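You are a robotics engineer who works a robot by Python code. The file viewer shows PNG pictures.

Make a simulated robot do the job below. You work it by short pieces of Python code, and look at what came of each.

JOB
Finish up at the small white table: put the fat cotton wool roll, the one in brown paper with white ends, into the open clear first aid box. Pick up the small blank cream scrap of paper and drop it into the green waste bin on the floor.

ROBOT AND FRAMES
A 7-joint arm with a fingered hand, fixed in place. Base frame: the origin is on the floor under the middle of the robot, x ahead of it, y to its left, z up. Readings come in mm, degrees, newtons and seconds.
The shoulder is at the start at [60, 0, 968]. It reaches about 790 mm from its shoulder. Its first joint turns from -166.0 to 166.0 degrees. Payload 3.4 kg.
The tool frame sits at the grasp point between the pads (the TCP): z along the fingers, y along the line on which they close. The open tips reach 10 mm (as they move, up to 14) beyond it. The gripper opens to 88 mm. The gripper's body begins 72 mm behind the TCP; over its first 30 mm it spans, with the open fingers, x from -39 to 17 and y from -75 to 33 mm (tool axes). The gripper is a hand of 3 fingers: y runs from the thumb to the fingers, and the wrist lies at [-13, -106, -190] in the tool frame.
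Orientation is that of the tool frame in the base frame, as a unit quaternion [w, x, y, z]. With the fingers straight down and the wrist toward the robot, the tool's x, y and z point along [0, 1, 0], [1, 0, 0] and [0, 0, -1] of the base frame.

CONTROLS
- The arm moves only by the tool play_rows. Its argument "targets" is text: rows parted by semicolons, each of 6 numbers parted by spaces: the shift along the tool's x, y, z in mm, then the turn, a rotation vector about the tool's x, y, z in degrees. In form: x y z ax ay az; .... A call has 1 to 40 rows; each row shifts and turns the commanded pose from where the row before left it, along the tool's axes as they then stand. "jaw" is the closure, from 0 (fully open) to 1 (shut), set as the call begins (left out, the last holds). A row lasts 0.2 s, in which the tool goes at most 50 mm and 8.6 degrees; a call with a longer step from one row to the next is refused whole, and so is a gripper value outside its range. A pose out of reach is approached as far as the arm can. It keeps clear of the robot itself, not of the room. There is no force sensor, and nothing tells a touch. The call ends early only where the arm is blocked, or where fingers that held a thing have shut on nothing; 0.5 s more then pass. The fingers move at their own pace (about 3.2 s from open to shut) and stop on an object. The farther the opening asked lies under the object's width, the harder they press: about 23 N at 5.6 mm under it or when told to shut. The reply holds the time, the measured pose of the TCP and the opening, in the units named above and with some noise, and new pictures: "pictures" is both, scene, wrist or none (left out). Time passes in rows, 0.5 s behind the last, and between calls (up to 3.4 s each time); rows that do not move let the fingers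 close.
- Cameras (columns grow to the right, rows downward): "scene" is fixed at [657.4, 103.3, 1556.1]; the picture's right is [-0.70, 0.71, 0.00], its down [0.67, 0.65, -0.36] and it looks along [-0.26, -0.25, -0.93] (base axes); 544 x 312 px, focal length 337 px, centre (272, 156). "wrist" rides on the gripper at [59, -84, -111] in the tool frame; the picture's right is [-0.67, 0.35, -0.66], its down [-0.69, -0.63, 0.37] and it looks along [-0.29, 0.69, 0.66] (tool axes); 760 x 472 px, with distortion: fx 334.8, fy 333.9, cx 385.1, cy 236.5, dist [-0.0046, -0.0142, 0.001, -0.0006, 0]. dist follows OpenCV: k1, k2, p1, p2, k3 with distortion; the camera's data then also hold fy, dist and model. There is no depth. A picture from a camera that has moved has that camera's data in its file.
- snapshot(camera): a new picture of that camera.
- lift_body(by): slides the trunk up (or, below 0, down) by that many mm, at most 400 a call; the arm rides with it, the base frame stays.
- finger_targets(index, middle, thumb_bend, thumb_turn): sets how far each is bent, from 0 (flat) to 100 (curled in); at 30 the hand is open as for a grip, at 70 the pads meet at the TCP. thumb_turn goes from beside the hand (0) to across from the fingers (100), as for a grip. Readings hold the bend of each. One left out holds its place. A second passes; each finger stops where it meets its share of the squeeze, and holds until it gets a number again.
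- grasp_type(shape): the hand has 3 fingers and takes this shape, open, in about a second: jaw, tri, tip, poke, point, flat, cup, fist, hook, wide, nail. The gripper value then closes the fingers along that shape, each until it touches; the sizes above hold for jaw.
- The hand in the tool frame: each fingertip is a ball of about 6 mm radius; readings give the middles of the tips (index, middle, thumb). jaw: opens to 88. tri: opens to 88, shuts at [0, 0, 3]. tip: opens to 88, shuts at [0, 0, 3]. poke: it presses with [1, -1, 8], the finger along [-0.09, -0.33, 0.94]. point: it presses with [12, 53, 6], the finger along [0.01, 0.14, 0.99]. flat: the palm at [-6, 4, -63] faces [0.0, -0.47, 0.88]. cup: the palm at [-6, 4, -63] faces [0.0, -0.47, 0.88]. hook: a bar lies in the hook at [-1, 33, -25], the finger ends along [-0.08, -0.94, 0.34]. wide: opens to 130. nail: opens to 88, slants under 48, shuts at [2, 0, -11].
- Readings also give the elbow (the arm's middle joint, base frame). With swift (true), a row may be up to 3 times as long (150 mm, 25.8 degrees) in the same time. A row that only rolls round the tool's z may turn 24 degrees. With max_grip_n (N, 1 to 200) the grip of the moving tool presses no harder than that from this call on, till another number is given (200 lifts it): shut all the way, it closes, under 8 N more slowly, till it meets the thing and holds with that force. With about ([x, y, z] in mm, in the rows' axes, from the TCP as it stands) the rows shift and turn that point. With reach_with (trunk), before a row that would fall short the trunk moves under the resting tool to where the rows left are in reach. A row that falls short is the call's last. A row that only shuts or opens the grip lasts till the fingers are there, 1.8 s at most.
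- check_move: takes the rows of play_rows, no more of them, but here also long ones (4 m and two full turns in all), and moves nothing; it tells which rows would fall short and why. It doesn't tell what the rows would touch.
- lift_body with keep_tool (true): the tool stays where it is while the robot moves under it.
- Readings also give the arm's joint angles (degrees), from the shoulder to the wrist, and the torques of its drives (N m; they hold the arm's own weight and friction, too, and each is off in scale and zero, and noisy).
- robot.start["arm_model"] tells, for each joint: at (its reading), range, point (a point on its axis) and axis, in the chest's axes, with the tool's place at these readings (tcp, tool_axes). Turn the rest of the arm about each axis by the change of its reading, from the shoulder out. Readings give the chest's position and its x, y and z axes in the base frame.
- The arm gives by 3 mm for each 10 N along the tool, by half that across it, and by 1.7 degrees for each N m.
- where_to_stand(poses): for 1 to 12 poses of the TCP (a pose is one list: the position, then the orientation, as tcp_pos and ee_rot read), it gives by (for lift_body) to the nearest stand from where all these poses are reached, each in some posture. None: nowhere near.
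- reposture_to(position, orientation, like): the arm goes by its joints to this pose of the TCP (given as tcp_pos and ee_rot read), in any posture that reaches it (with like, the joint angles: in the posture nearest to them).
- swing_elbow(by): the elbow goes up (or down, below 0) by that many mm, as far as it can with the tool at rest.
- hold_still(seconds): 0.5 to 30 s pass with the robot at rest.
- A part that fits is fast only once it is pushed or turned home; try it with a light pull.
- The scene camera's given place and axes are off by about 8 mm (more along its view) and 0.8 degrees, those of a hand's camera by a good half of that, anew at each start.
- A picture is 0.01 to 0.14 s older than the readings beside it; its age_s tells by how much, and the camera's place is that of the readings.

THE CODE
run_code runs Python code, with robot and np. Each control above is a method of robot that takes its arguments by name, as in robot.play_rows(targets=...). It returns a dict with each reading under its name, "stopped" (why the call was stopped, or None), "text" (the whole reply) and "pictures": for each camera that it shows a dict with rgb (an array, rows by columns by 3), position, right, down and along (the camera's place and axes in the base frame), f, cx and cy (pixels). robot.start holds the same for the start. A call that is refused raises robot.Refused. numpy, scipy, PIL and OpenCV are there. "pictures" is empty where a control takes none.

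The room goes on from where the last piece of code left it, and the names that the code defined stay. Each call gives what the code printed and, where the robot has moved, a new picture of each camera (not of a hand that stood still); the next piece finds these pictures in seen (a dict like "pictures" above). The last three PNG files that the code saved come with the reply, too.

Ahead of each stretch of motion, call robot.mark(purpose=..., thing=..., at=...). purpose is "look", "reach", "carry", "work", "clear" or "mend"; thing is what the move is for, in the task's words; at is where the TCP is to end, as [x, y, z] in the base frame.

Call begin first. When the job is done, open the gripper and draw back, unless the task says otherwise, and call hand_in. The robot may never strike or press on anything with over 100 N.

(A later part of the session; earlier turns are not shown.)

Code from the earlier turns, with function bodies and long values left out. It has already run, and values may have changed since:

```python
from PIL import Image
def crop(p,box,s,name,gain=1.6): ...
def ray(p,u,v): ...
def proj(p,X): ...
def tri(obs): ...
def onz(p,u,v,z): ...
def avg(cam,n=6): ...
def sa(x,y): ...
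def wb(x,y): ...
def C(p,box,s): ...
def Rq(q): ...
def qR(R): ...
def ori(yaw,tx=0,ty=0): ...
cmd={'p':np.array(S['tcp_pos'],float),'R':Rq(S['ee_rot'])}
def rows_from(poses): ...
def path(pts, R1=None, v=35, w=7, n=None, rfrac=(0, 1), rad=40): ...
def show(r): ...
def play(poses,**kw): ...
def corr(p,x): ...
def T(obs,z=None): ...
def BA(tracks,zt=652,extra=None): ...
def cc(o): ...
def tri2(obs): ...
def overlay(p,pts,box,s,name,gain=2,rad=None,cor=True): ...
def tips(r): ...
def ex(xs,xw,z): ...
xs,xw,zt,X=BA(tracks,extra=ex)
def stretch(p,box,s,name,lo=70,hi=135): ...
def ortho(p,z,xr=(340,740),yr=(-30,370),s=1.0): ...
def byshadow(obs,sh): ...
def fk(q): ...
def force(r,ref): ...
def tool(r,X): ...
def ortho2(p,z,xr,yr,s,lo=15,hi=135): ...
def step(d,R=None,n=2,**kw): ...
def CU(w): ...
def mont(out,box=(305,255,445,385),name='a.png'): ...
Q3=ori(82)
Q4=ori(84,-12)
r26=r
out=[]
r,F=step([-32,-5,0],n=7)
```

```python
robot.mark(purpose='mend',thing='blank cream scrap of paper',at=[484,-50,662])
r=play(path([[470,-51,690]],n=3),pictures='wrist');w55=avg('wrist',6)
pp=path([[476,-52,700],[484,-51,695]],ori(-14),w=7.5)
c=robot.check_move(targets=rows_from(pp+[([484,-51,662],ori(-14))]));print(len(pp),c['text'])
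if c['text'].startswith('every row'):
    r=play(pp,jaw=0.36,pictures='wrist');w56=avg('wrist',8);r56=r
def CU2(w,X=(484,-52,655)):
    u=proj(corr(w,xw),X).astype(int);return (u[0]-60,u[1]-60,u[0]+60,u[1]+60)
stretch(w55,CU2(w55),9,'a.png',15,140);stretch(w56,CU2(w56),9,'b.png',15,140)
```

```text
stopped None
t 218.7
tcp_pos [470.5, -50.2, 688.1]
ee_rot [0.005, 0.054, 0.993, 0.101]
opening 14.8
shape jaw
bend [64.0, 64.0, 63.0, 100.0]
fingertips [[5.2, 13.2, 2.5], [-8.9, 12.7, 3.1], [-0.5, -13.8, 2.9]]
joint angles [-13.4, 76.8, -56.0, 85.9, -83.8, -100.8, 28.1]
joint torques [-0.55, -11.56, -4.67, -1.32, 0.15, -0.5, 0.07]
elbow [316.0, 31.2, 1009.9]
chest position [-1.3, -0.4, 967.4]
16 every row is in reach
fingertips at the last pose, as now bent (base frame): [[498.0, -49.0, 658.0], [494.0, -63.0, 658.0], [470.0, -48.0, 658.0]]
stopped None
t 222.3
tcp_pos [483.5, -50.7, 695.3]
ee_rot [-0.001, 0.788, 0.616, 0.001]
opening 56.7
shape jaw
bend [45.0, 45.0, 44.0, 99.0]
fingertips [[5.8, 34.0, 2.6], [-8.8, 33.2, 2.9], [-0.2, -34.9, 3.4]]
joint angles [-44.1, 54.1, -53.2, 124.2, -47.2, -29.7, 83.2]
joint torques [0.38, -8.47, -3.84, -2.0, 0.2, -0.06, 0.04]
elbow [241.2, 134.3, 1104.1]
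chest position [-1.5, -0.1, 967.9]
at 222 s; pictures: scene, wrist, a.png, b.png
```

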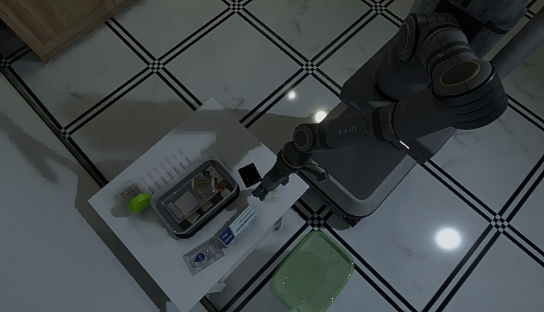

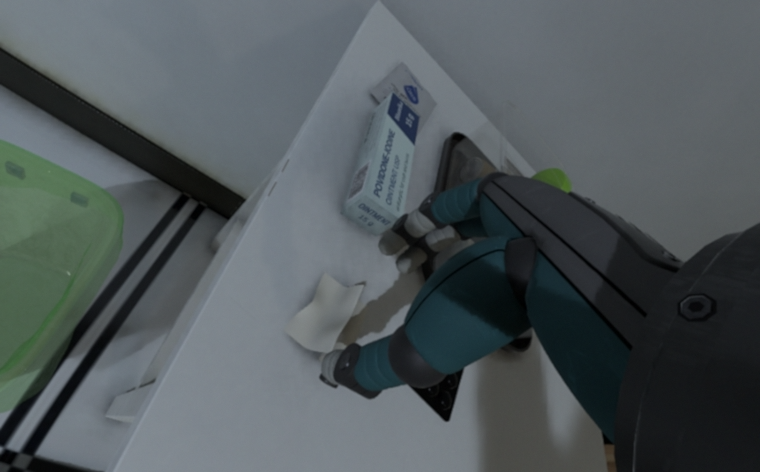

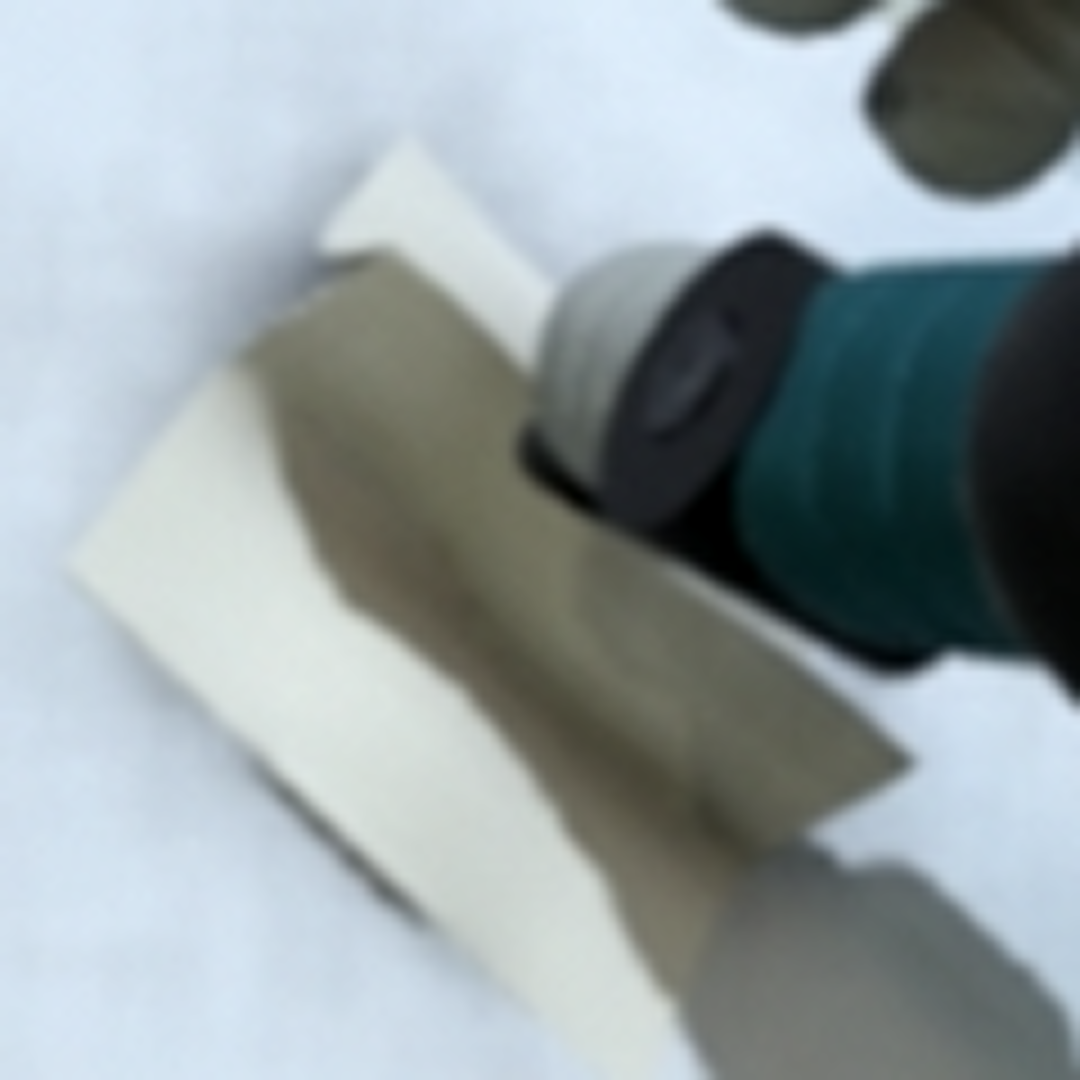

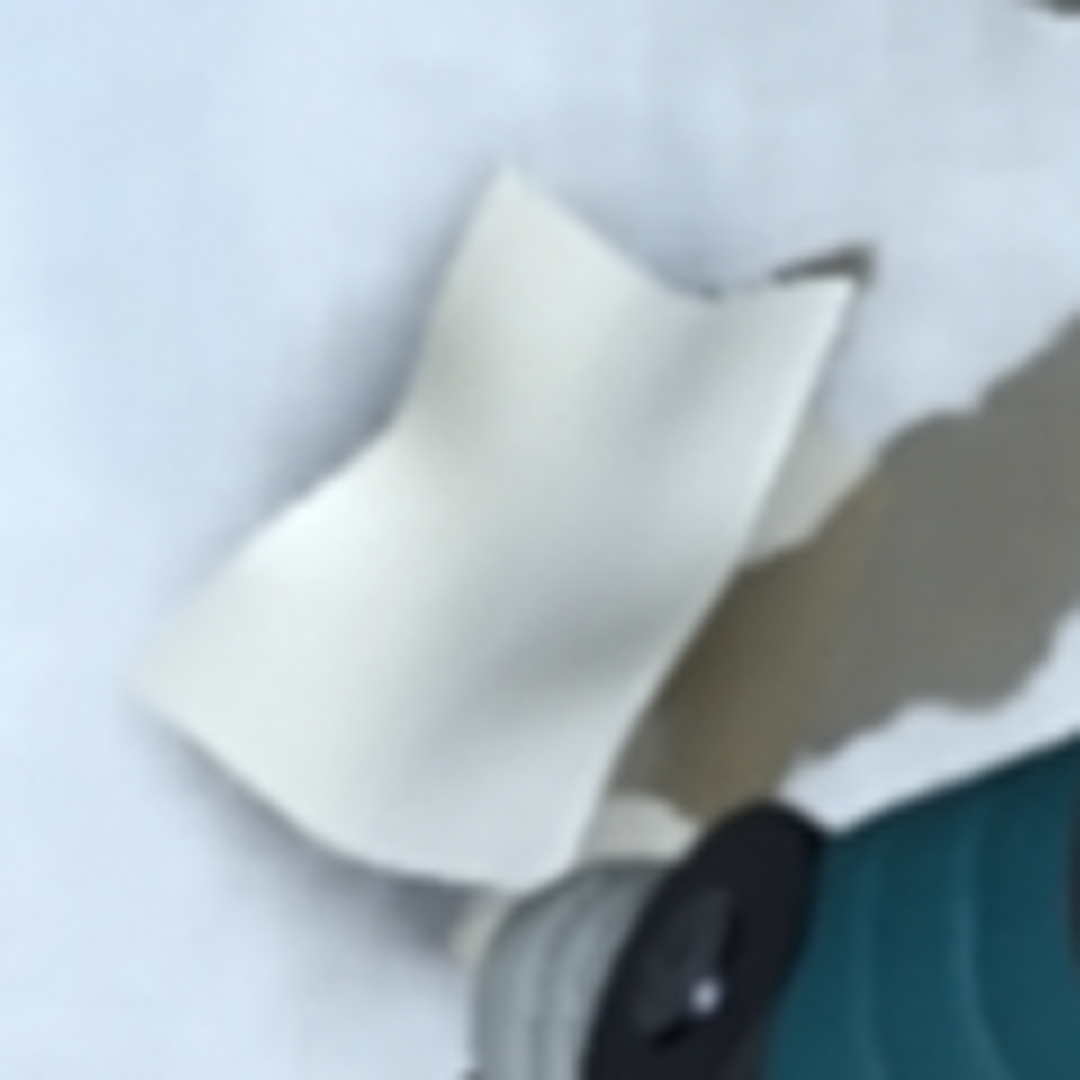

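```python
import inspect
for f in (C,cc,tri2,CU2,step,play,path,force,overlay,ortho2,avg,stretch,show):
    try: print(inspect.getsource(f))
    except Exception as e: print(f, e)
a=C(w55,CU2(w55),9); b=C(w56,CU2(w56),9)
print(type(a), a if not callable(a) else '')
```

```text
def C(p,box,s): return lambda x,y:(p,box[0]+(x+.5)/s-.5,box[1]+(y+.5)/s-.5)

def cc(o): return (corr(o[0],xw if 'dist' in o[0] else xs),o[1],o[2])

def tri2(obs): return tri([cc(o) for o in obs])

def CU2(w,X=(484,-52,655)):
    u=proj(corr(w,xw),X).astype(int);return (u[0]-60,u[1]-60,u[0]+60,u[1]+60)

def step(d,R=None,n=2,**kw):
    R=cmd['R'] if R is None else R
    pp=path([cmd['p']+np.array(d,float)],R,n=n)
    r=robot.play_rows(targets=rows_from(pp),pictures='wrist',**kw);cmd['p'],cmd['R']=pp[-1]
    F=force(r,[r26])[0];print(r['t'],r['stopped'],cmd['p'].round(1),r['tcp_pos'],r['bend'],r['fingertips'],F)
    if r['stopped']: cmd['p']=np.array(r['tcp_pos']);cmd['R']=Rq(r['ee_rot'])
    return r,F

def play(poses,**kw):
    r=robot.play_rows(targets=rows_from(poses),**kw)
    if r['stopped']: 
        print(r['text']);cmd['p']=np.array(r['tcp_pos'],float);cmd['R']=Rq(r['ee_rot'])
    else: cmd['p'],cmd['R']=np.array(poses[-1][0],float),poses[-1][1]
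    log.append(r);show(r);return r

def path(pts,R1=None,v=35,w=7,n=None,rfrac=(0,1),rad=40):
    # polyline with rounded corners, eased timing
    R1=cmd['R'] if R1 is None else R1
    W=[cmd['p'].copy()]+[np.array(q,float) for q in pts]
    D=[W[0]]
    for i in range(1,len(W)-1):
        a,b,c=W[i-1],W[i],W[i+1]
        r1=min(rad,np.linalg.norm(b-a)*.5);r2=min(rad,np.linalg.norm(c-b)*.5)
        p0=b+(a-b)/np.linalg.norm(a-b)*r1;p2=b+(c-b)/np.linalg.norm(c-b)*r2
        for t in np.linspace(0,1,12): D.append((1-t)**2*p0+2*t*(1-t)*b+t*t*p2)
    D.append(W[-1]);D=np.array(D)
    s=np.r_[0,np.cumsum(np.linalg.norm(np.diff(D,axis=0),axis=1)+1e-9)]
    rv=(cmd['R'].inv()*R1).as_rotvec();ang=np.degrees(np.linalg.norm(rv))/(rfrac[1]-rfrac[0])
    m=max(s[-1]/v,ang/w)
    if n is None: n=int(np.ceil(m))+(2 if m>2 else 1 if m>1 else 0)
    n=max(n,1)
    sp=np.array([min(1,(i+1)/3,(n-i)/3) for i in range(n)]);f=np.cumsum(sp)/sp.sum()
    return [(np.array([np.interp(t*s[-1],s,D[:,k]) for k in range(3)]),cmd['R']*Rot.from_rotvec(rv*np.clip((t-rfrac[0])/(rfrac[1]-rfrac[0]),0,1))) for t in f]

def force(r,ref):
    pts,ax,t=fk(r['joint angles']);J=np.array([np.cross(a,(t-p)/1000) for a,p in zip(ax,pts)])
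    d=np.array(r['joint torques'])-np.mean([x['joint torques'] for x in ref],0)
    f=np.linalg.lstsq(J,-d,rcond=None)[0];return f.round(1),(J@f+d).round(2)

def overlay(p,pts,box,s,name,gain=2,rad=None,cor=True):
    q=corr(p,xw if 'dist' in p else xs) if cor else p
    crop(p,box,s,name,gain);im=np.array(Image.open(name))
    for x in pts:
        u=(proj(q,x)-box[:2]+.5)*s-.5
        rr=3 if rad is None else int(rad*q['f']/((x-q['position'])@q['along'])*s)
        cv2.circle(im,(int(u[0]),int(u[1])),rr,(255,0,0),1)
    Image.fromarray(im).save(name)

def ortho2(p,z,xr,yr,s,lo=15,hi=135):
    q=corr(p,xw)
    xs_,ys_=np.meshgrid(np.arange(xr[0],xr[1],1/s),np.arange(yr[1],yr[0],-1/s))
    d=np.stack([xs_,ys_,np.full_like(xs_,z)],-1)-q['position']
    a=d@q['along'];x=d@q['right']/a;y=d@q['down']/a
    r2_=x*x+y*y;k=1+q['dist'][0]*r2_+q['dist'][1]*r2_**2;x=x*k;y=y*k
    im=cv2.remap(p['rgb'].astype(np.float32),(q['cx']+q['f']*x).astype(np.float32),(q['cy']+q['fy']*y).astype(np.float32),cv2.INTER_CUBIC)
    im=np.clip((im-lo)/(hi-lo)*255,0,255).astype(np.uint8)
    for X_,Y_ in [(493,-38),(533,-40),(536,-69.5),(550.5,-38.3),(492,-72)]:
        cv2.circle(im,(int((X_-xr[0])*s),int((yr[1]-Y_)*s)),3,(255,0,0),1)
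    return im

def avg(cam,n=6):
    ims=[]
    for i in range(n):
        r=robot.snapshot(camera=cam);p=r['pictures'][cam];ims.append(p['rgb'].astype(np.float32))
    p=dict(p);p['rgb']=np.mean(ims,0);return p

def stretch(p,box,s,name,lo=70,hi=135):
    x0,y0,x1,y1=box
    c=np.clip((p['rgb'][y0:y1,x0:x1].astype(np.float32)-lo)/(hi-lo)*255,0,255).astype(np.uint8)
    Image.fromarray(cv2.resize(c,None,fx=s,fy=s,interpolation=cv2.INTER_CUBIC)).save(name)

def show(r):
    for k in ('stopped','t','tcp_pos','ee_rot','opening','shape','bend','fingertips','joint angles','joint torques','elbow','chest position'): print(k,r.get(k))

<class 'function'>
at 222 s; pictures: none, as the robot has not moved
```

```python
for n,o in dict(far_apex=[a(917,763),b(855,280)],near_apex=[a(388,250),b(545,888)],foot=[a(410,132),b(128,688)],crease=[a(315,245),b(335,858)],crease2=[a(232,362),b(447,942)]).items():
    print(n,tri2(o))
print(cmd)
w57=avg('wrist',8); s57=avg('scene',8)
stretch(w57,CU2(w57),8,'a.png',15,150)
stretch(w55,CU2(w55),8,'b.png',15,150)
Image.fromarray(np.clip(w57['rgb']*1.6,0,255).astype(np.uint8)).save('c.png')
```

```text
far_apex (array([502.7, -59.6, 668.6]), [0.2, 0.2])
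near_apex (array([461.5, -51.4, 667.5]), [0.2, 0.2])
foot (array([467.2, -31.2, 653. ]), [0.2, 0.2])
crease (array([462.5, -44.7, 656. ]), [0.2, 0.2])
crease2 (array([461.1, -53.4, 654.9]), [0.2, 0.2])
{'p': array([484., -51., 695.]), 'R': Rotation.from_matrix(array([[ 2.41921896e-01,  9.70295726e-01, -4.78365343e-18],
                            [ 9.70295726e-01, -2.41921896e-01, -3.89597307e-17],
                            [-3.89597307e-17,  4.78365343e-18, -1.00000000e+00]]))}
at 222 s; pictures: a.png, b.png, c.png
```

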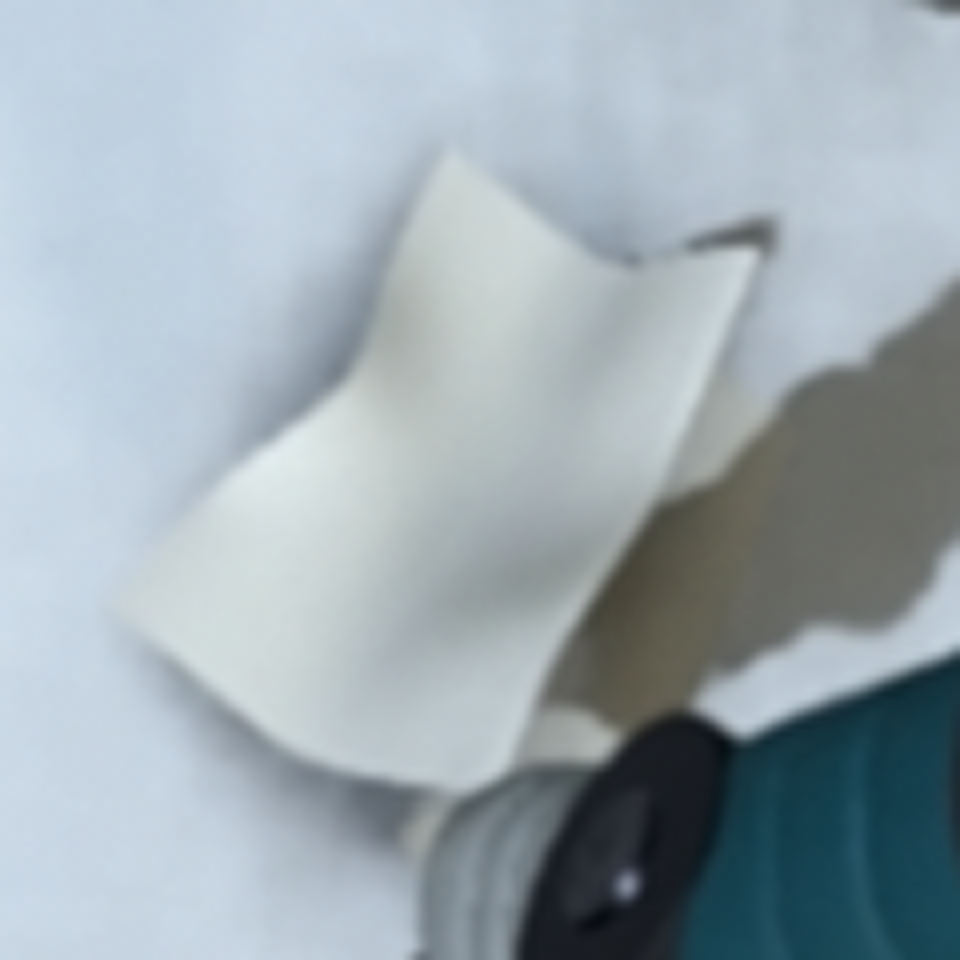

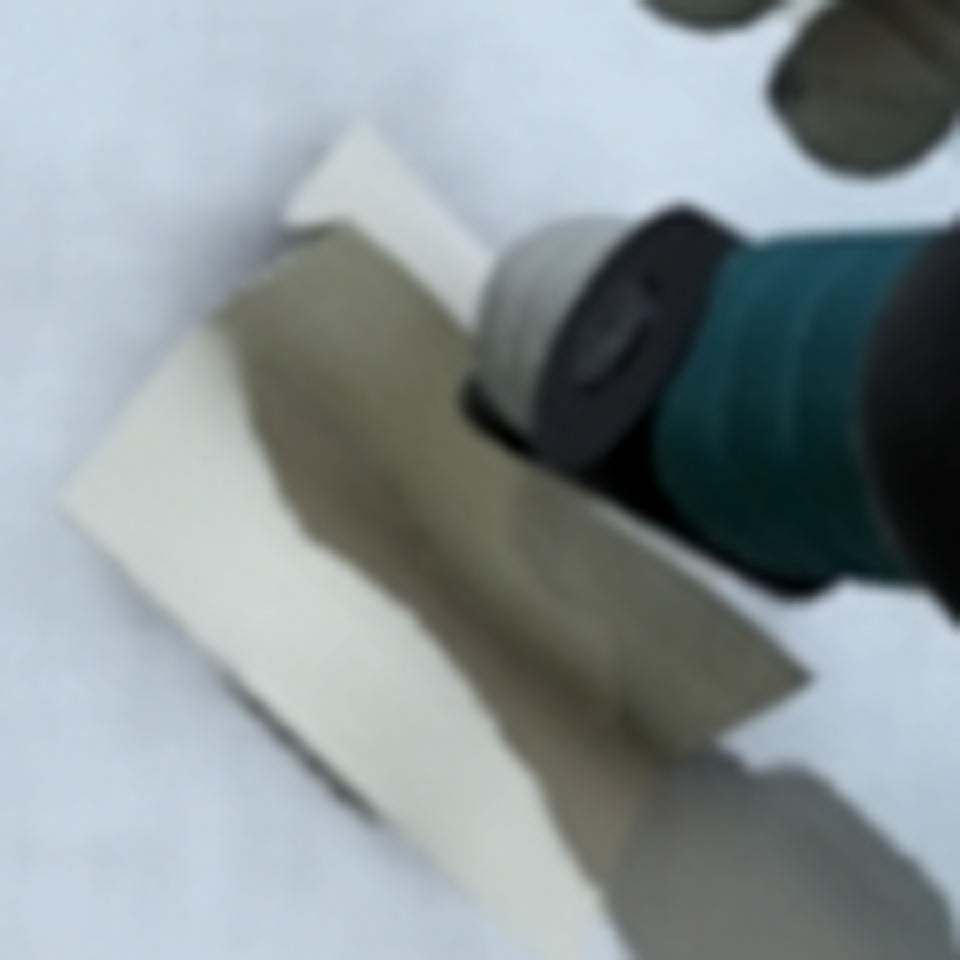

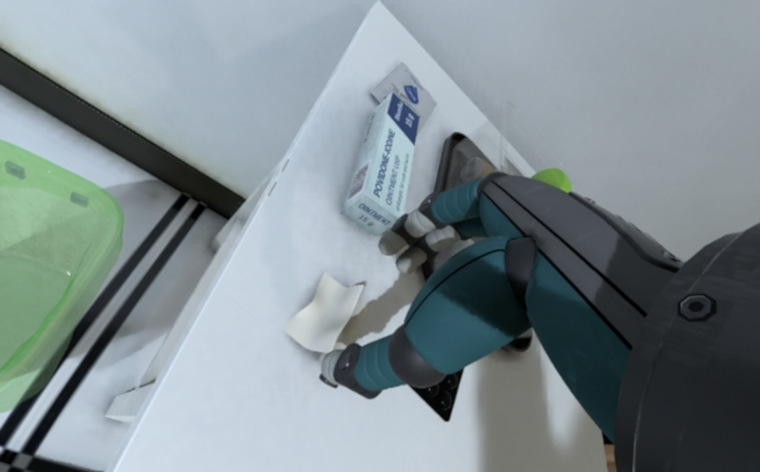

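```python
r26=r56
robot.mark(purpose="reach",thing="cream scrap of paper",at=[481.5,-53.3,662])
r58=play(path([(481.5,-53.3,662)],ori(-9),n=5),jaw=0.36,pictures='wrist')
print(force(r58,[r56]),tips(r58))
w58=avg('wrist',6)
stretch(w58,CU2(w58),8,'a.png',15,150)
overlay(w58,list(tips(r58)),np.array([250,220,470,400]),5,'b.png',rad=6)
```

```text
stopped None
t 223.6
tcp_pos [481.7, -53.4, 662.3]
ee_rot [0.0, 0.762, 0.648, -0.001]
opening 56.7
shape jaw
bend [45.0, 45.0, 44.0, 99.0]
fingertips [[5.8, 34.0, 2.6], [-8.8, 33.2, 2.9], [-0.2, -34.9, 3.4]]
joint angles [-42.2, 62.6, -51.8, 122.2, -41.4, -37.5, 77.9]
joint torques [0.47, -8.2, -4.28, -1.45, 0.36, -0.2, 0.0]
elbow [259.9, 140.7, 1068.0]
chest position [-1.4, -0.1, 967.7]
(array([ 1.3,  0.4, -1.1]), array([-0.16,  0.21, -0.15,  0.07,  0.23, -0.27, -0.02])) [array([516.1861589 , -53.14090424, 659.64713103]), array([513.05059212, -67.42311851, 659.37040605]), array([447.2160375 , -47.99502323, 658.94551701])]
at 224 s; pictures: scene, wrist, a.png, b.png
```

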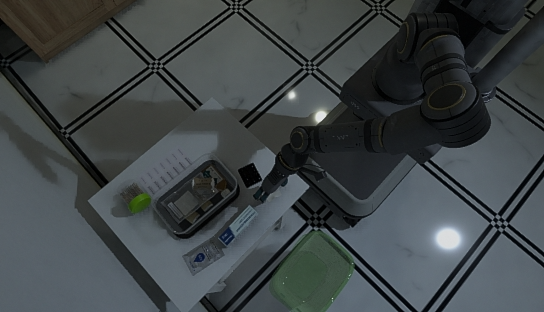

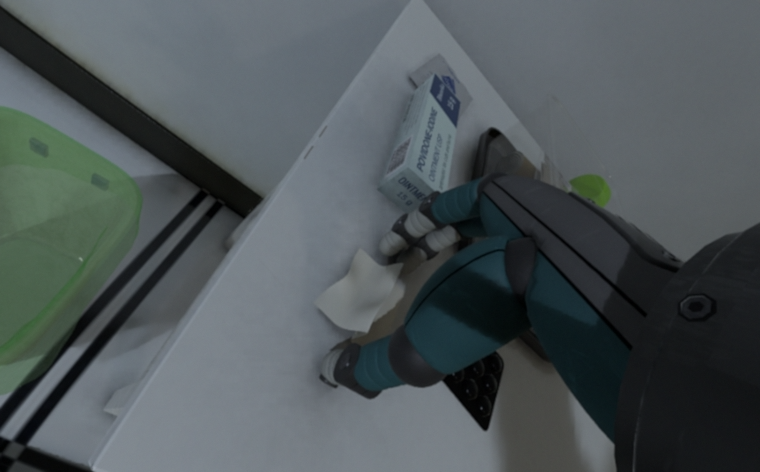

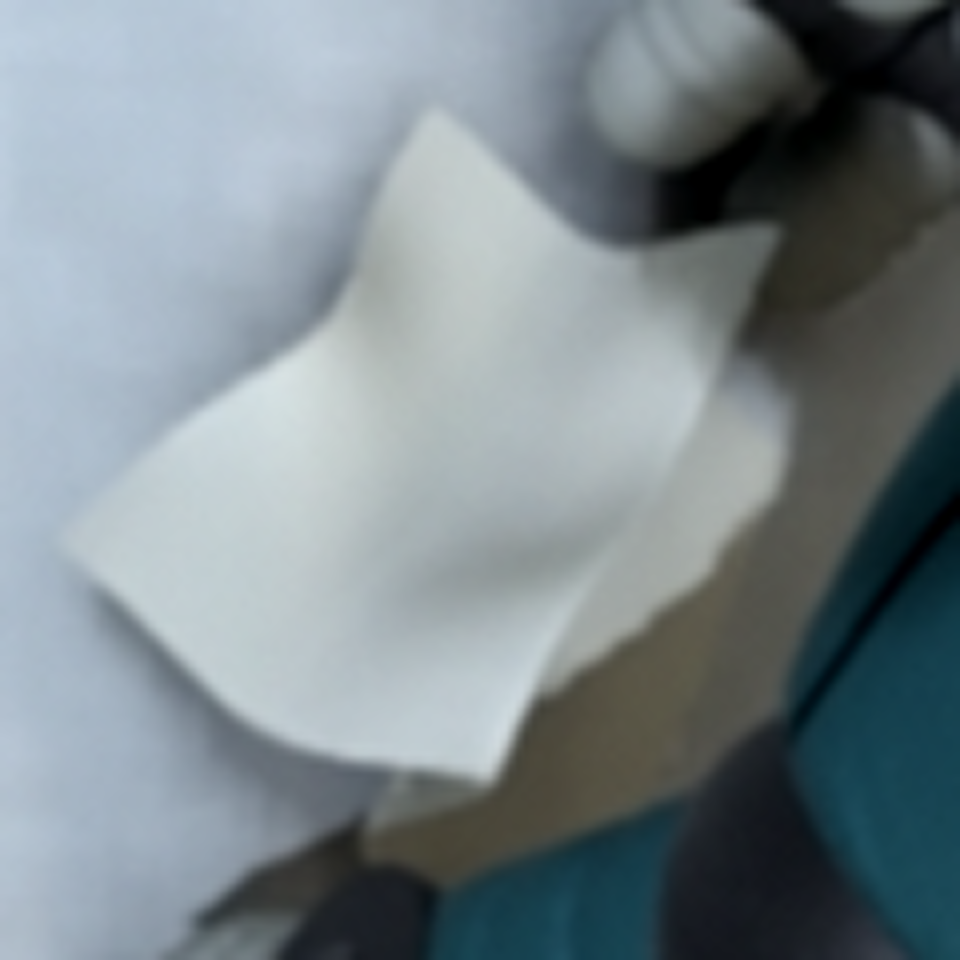

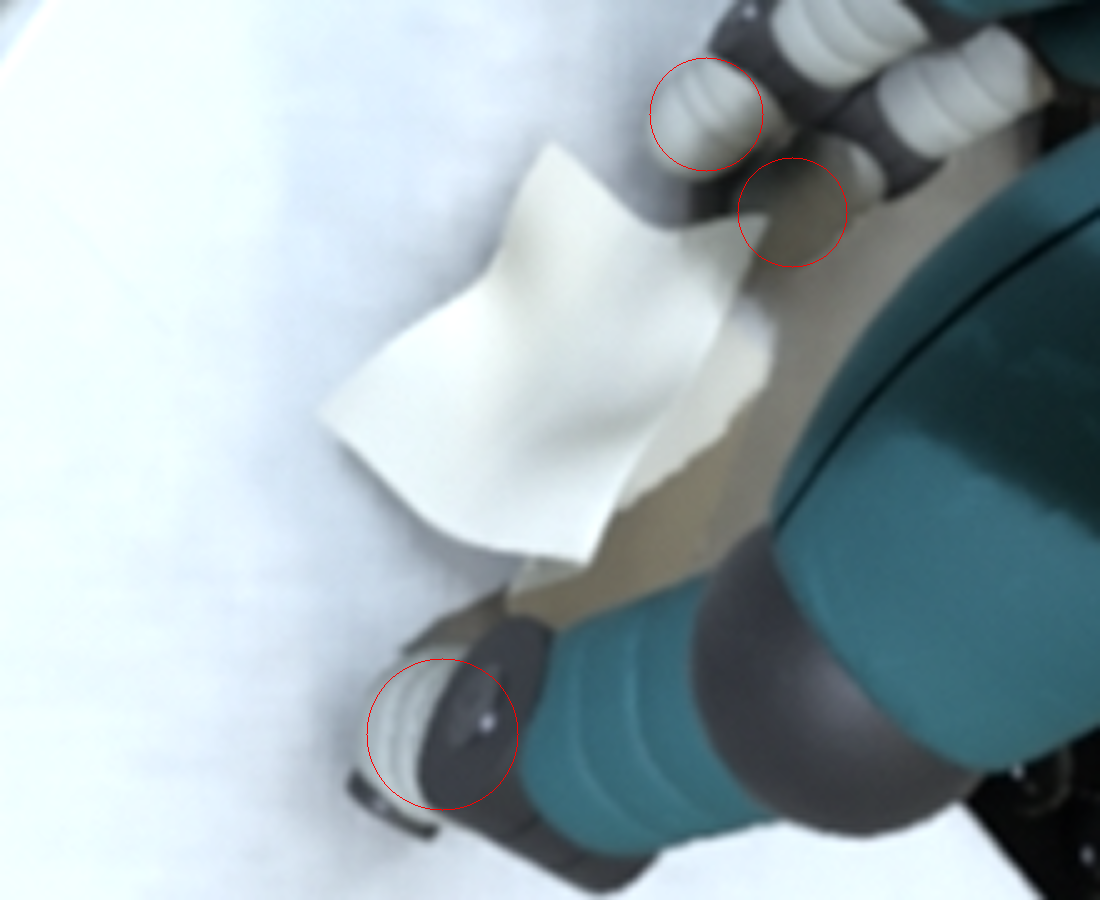

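```python
r26=r58
r59=play([(cmd['p'],cmd['R'])]*3,jaw=0.60,max_grip_n=3,pictures='wrist')
print(force(r59,[r58]),tips(r59))
w59=avg('wrist',6)
stretch(w59,CU2(w59),8,'a.png',15,150)
```

```text
stopped None
t 225.4
tcp_pos [481.8, -53.4, 662.4]
ee_rot [0.0, 0.762, 0.648, -0.001]
opening 30.7
shape jaw
bend [57.0, 57.0, 55.0, 100.0]
fingertips [[5.1, 21.1, 3.2], [-9.0, 20.6, 2.7], [-0.5, -21.5, 1.2]]
joint angles [-42.1, 62.6, -51.8, 122.2, -41.4, -37.5, 77.9]
joint torques [0.08, -8.62, -4.55, -1.18, 0.3, -0.11, 0.06]
elbow [259.9, 140.7, 1068.0]
chest position [-1.4, -0.1, 967.7]
(array([ 1.9, -0.7, -2.7]), array([-0.18,  0.06, -0.07, -0.01, -0.  ,  0.2 ,  0.05])) [array([503.44035874, -51.76016737, 659.16490767]), array([500.68243894, -65.59603618, 659.68703092]), array([460.49712898, -50.44102418, 661.22861269])]
at 225 s; pictures: scene, wrist, a.png
```

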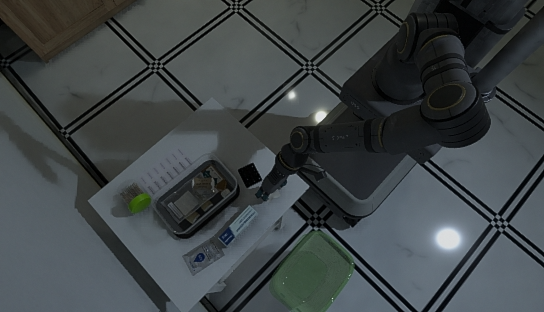

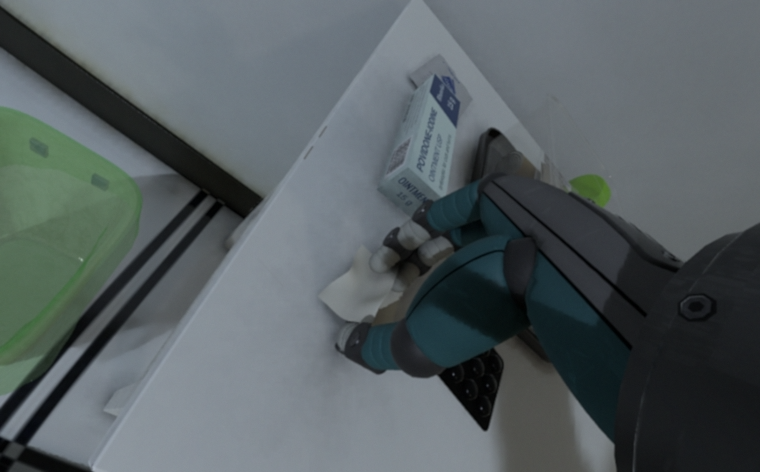

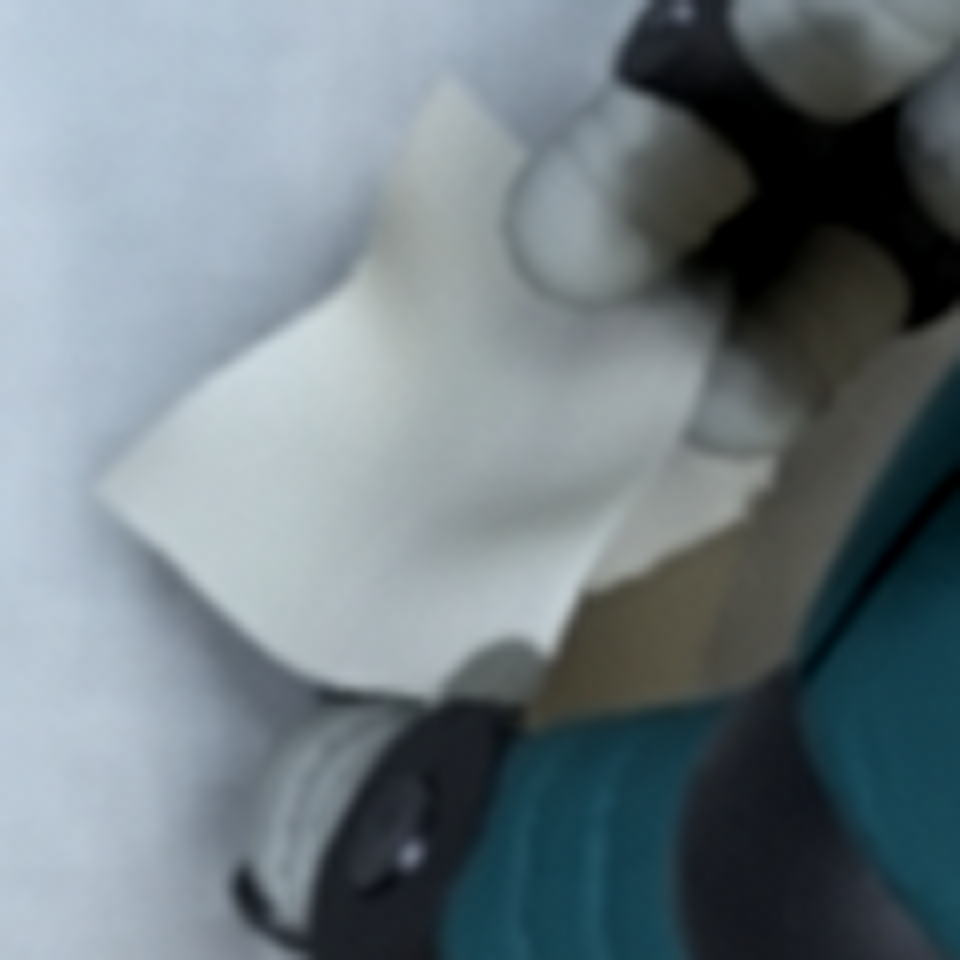

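```python
robot.mark(purpose="carry",thing="cream scrap of paper",at=[481.5,-53.3,678])
r60,F=step((0,0,16),n=3)
w60=avg('wrist',6)
stretch(w60,CU2(w59),8,'a.png',15,150)
print(r60['opening'])
```

```text
226.4 None [481.5 -53.3 678. ] [481.3, -53.1, 678.0] [57.0, 58.0, 55.0, 100.0] [[5.1, 21.1, 3.2], [-9.0, 20.6, 2.7], [-0.5, -21.5, 1.2]] [ 1.5 -0.8 -3. ]
30.6
at 226 s; pictures: scene, wrist, a.png
```

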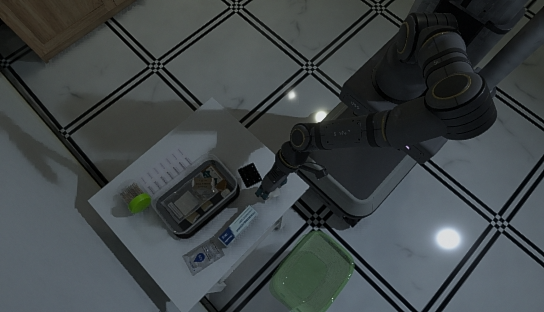

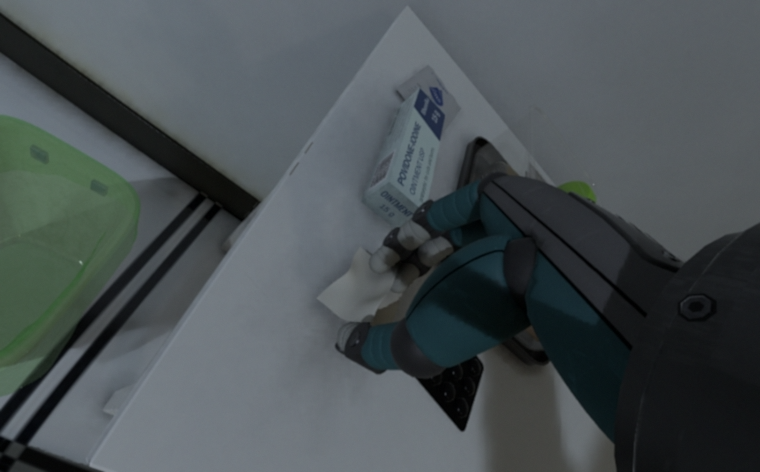

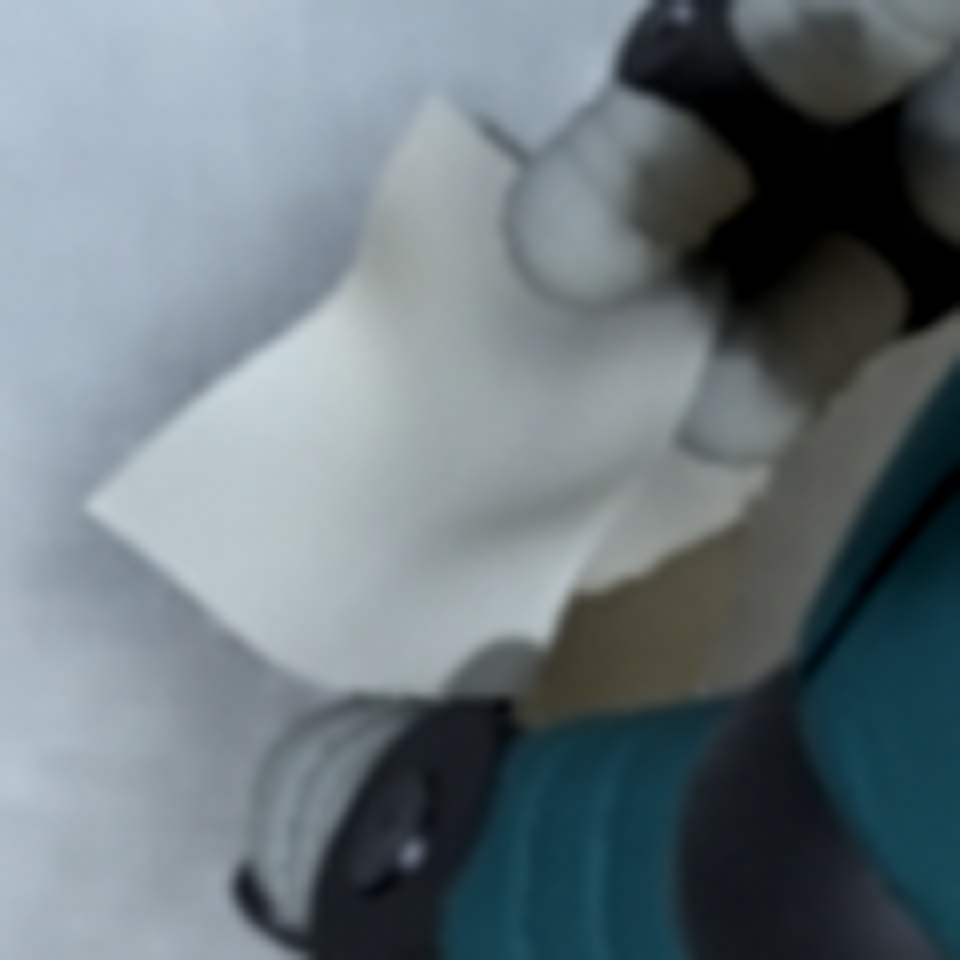

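```python
pp=path([(484,-35,705),(505,90,705),(518,195,660)],None,v=20)
print(len(pp))
print(robot.check_move(targets=rows_from(pp))['text'])
w61=avg('wrist',6)
stretch(w61,CU2(w59),8,'a.png',15,150)
print(np.abs(w61['rgb']-w60['rgb'])[240:330,310:410].mean())
```

```text
16
every row is in reach
fingertips at the last pose, as now bent (base frame): [[540.0, 197.0, 656.0], [536.0, 183.0, 656.0], [496.0, 199.0, 657.0]]
1.6486297
at 226 s; pictures: scene, wrist, a.png
```

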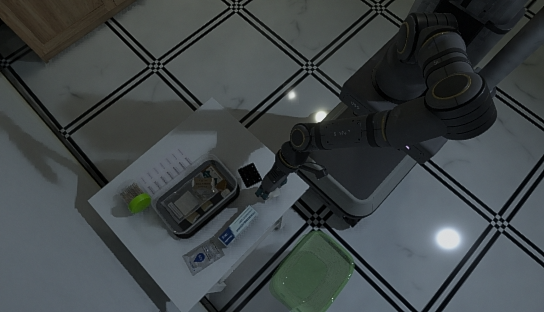

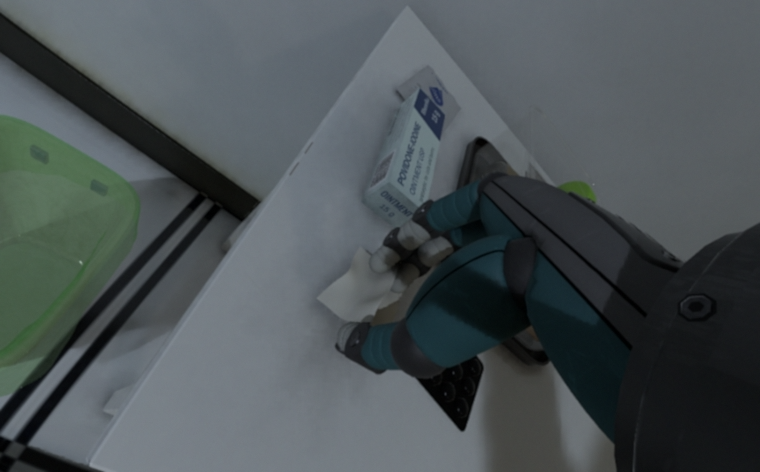

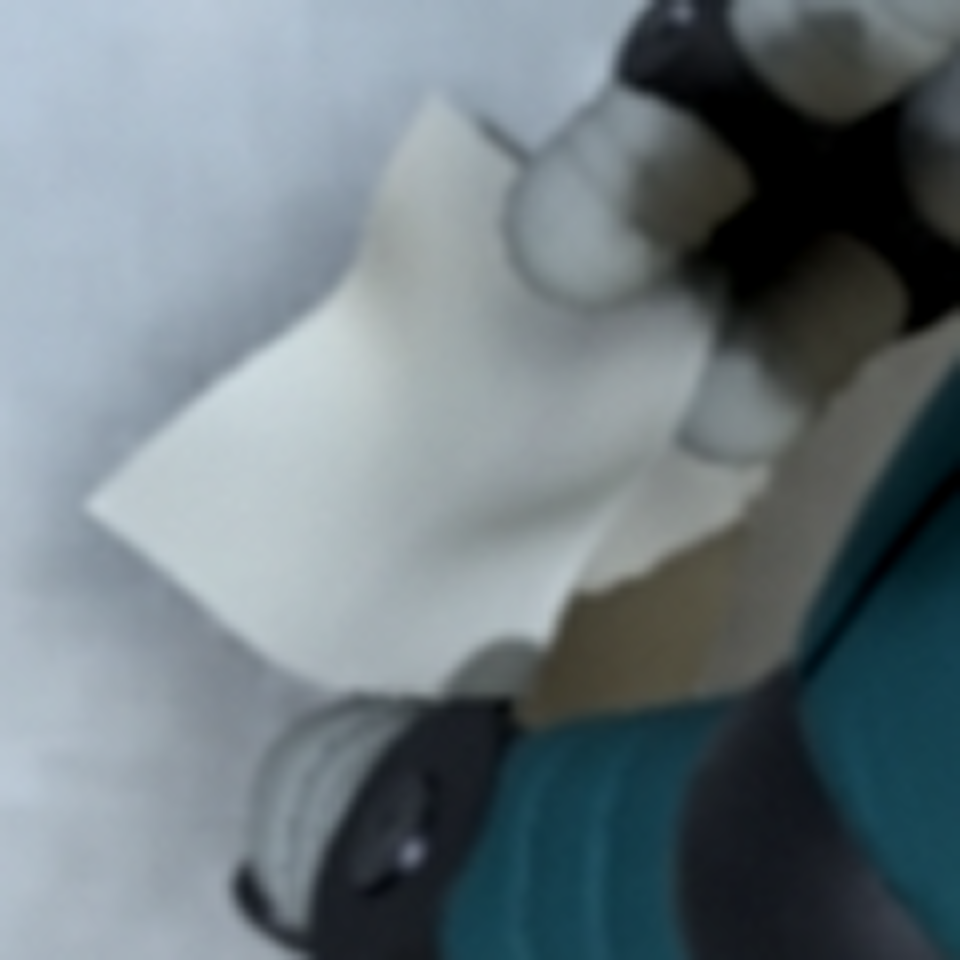

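```python
robot.mark(purpose="carry",thing="cream scrap of paper",at=[518,195,660])
r62=play(path([(483,-45,692),(486,-22,698)],None,n=4),pictures='wrist')
print(force(r62,[r60]))
w62=avg('wrist',6)
stretch(w62,CU2(w59),8,'a.png',15,150)
```

```text
stopped None
t 227.8
tcp_pos [484.1, -21.8, 698.5]
ee_rot [0.0, 0.762, 0.648, -0.001]
opening 30.6
shape jaw
bend [57.0, 58.0, 55.0, 100.0]
fingertips [[5.1, 21.1, 3.2], [-9.0, 20.6, 2.7], [-0.5, -21.5, 1.2]]
joint angles [-48.1, 53.3, -53.8, 124.6, -48.4, -30.0, 82.8]
joint torques [0.24, -7.64, -4.07, -1.87, 0.25, -0.01, 0.06]
elbow [229.0, 144.2, 1107.4]
chest position [-1.5, -0.1, 967.0]
(array([-4. ,  0.9,  6.1]), array([-0.21,  0.18, -0.18,  0.01, -0.01, -0.09,  0.02]))
at 228 s; pictures: scene, wrist, a.png
```

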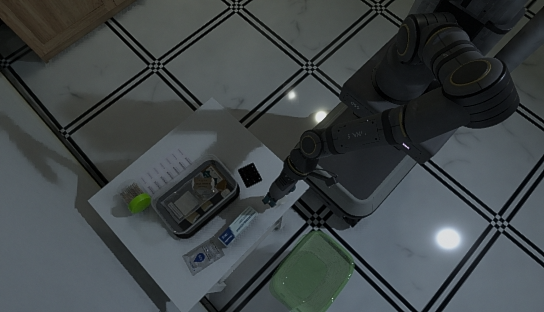

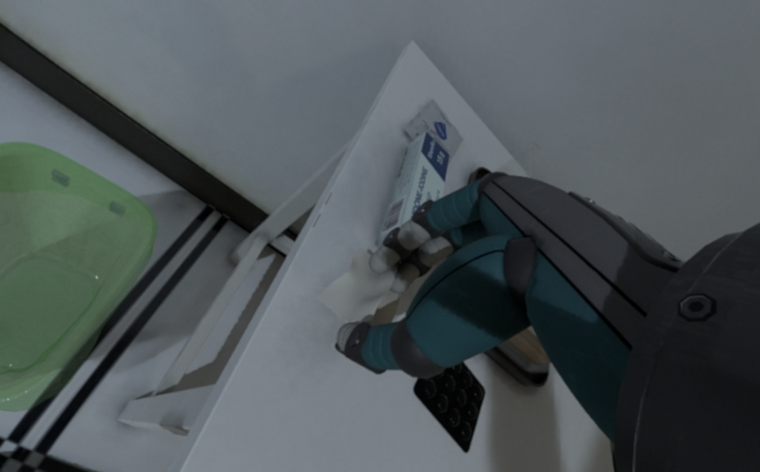

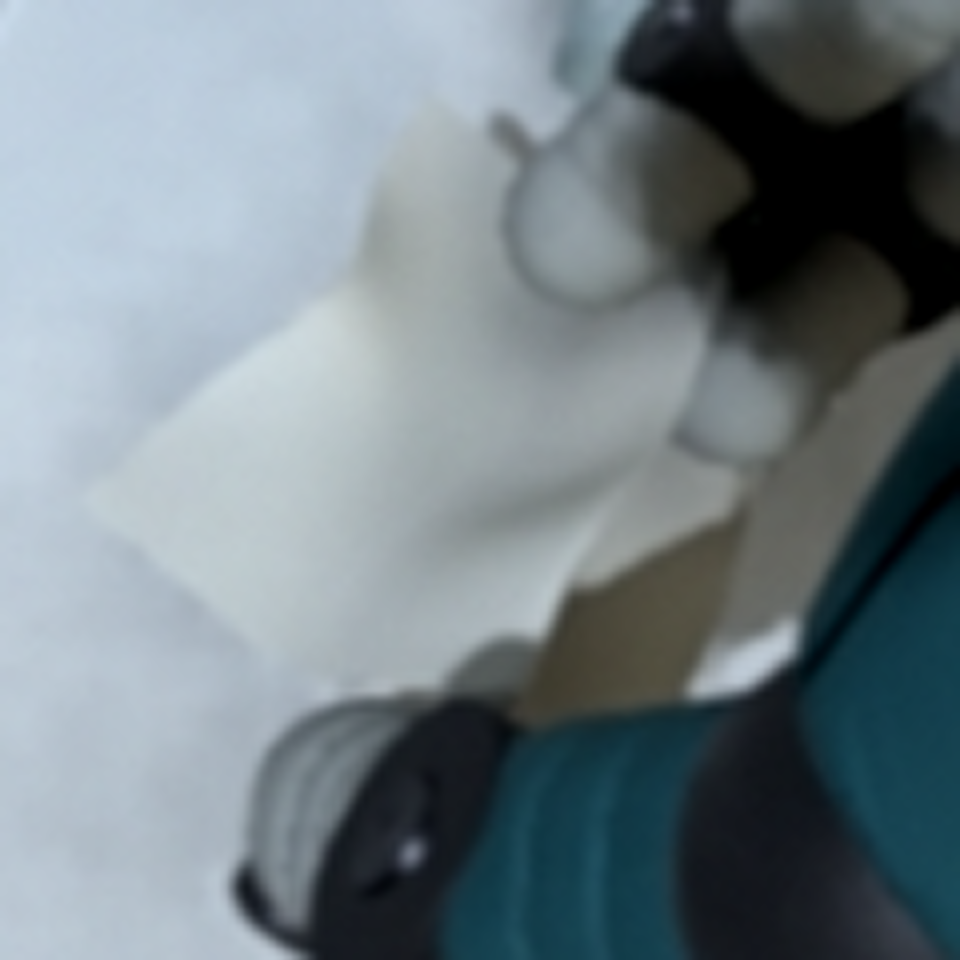

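```python
robot.mark(purpose="carry",thing="cream scrap of paper",at=[518,195,650])
pp=path([(505,105,698),(518,195,650)],None,v=20)
t=robot.check_move(targets=rows_from(pp))['text'];print(t)
if t.startswith('every'):
    r63=play(pp,pictures='wrist')
    w63=avg('wrist',6);s63=avg('scene',6)
    stretch(w63,CU2(w59),8,'a.png',15,150)
    stretch(s63,(0,0,544,312),3,'b.png',0,110)
```

```text
every row is in reach
fingertips at the last pose, as now bent (base frame): [[539.0, 197.0, 646.0], [536.0, 183.0, 646.0], [496.0, 198.0, 647.0]]
stopped None
t 231.6
tcp_pos [517.8, 195.5, 648.8]
ee_rot [0.0, 0.762, 0.648, -0.001]
opening 30.6
shape jaw
bend [57.0, 58.0, 55.0, 100.0]
fingertips [[5.1, 21.1, 3.2], [-9.0, 20.6, 2.7], [-0.5, -21.5, 1.2]]
joint angles [-56.9, 59.7, -32.5, 99.4, -39.9, 2.4, 93.7]
joint torques [-0.17, -11.38, -3.73, -2.41, 0.01, -0.08, -0.03]
elbow [207.0, 190.9, 1074.1]
chest position [-0.9, 0.9, 967.7]
at 232 s; pictures: scene, wrist, a.png, b.png
```

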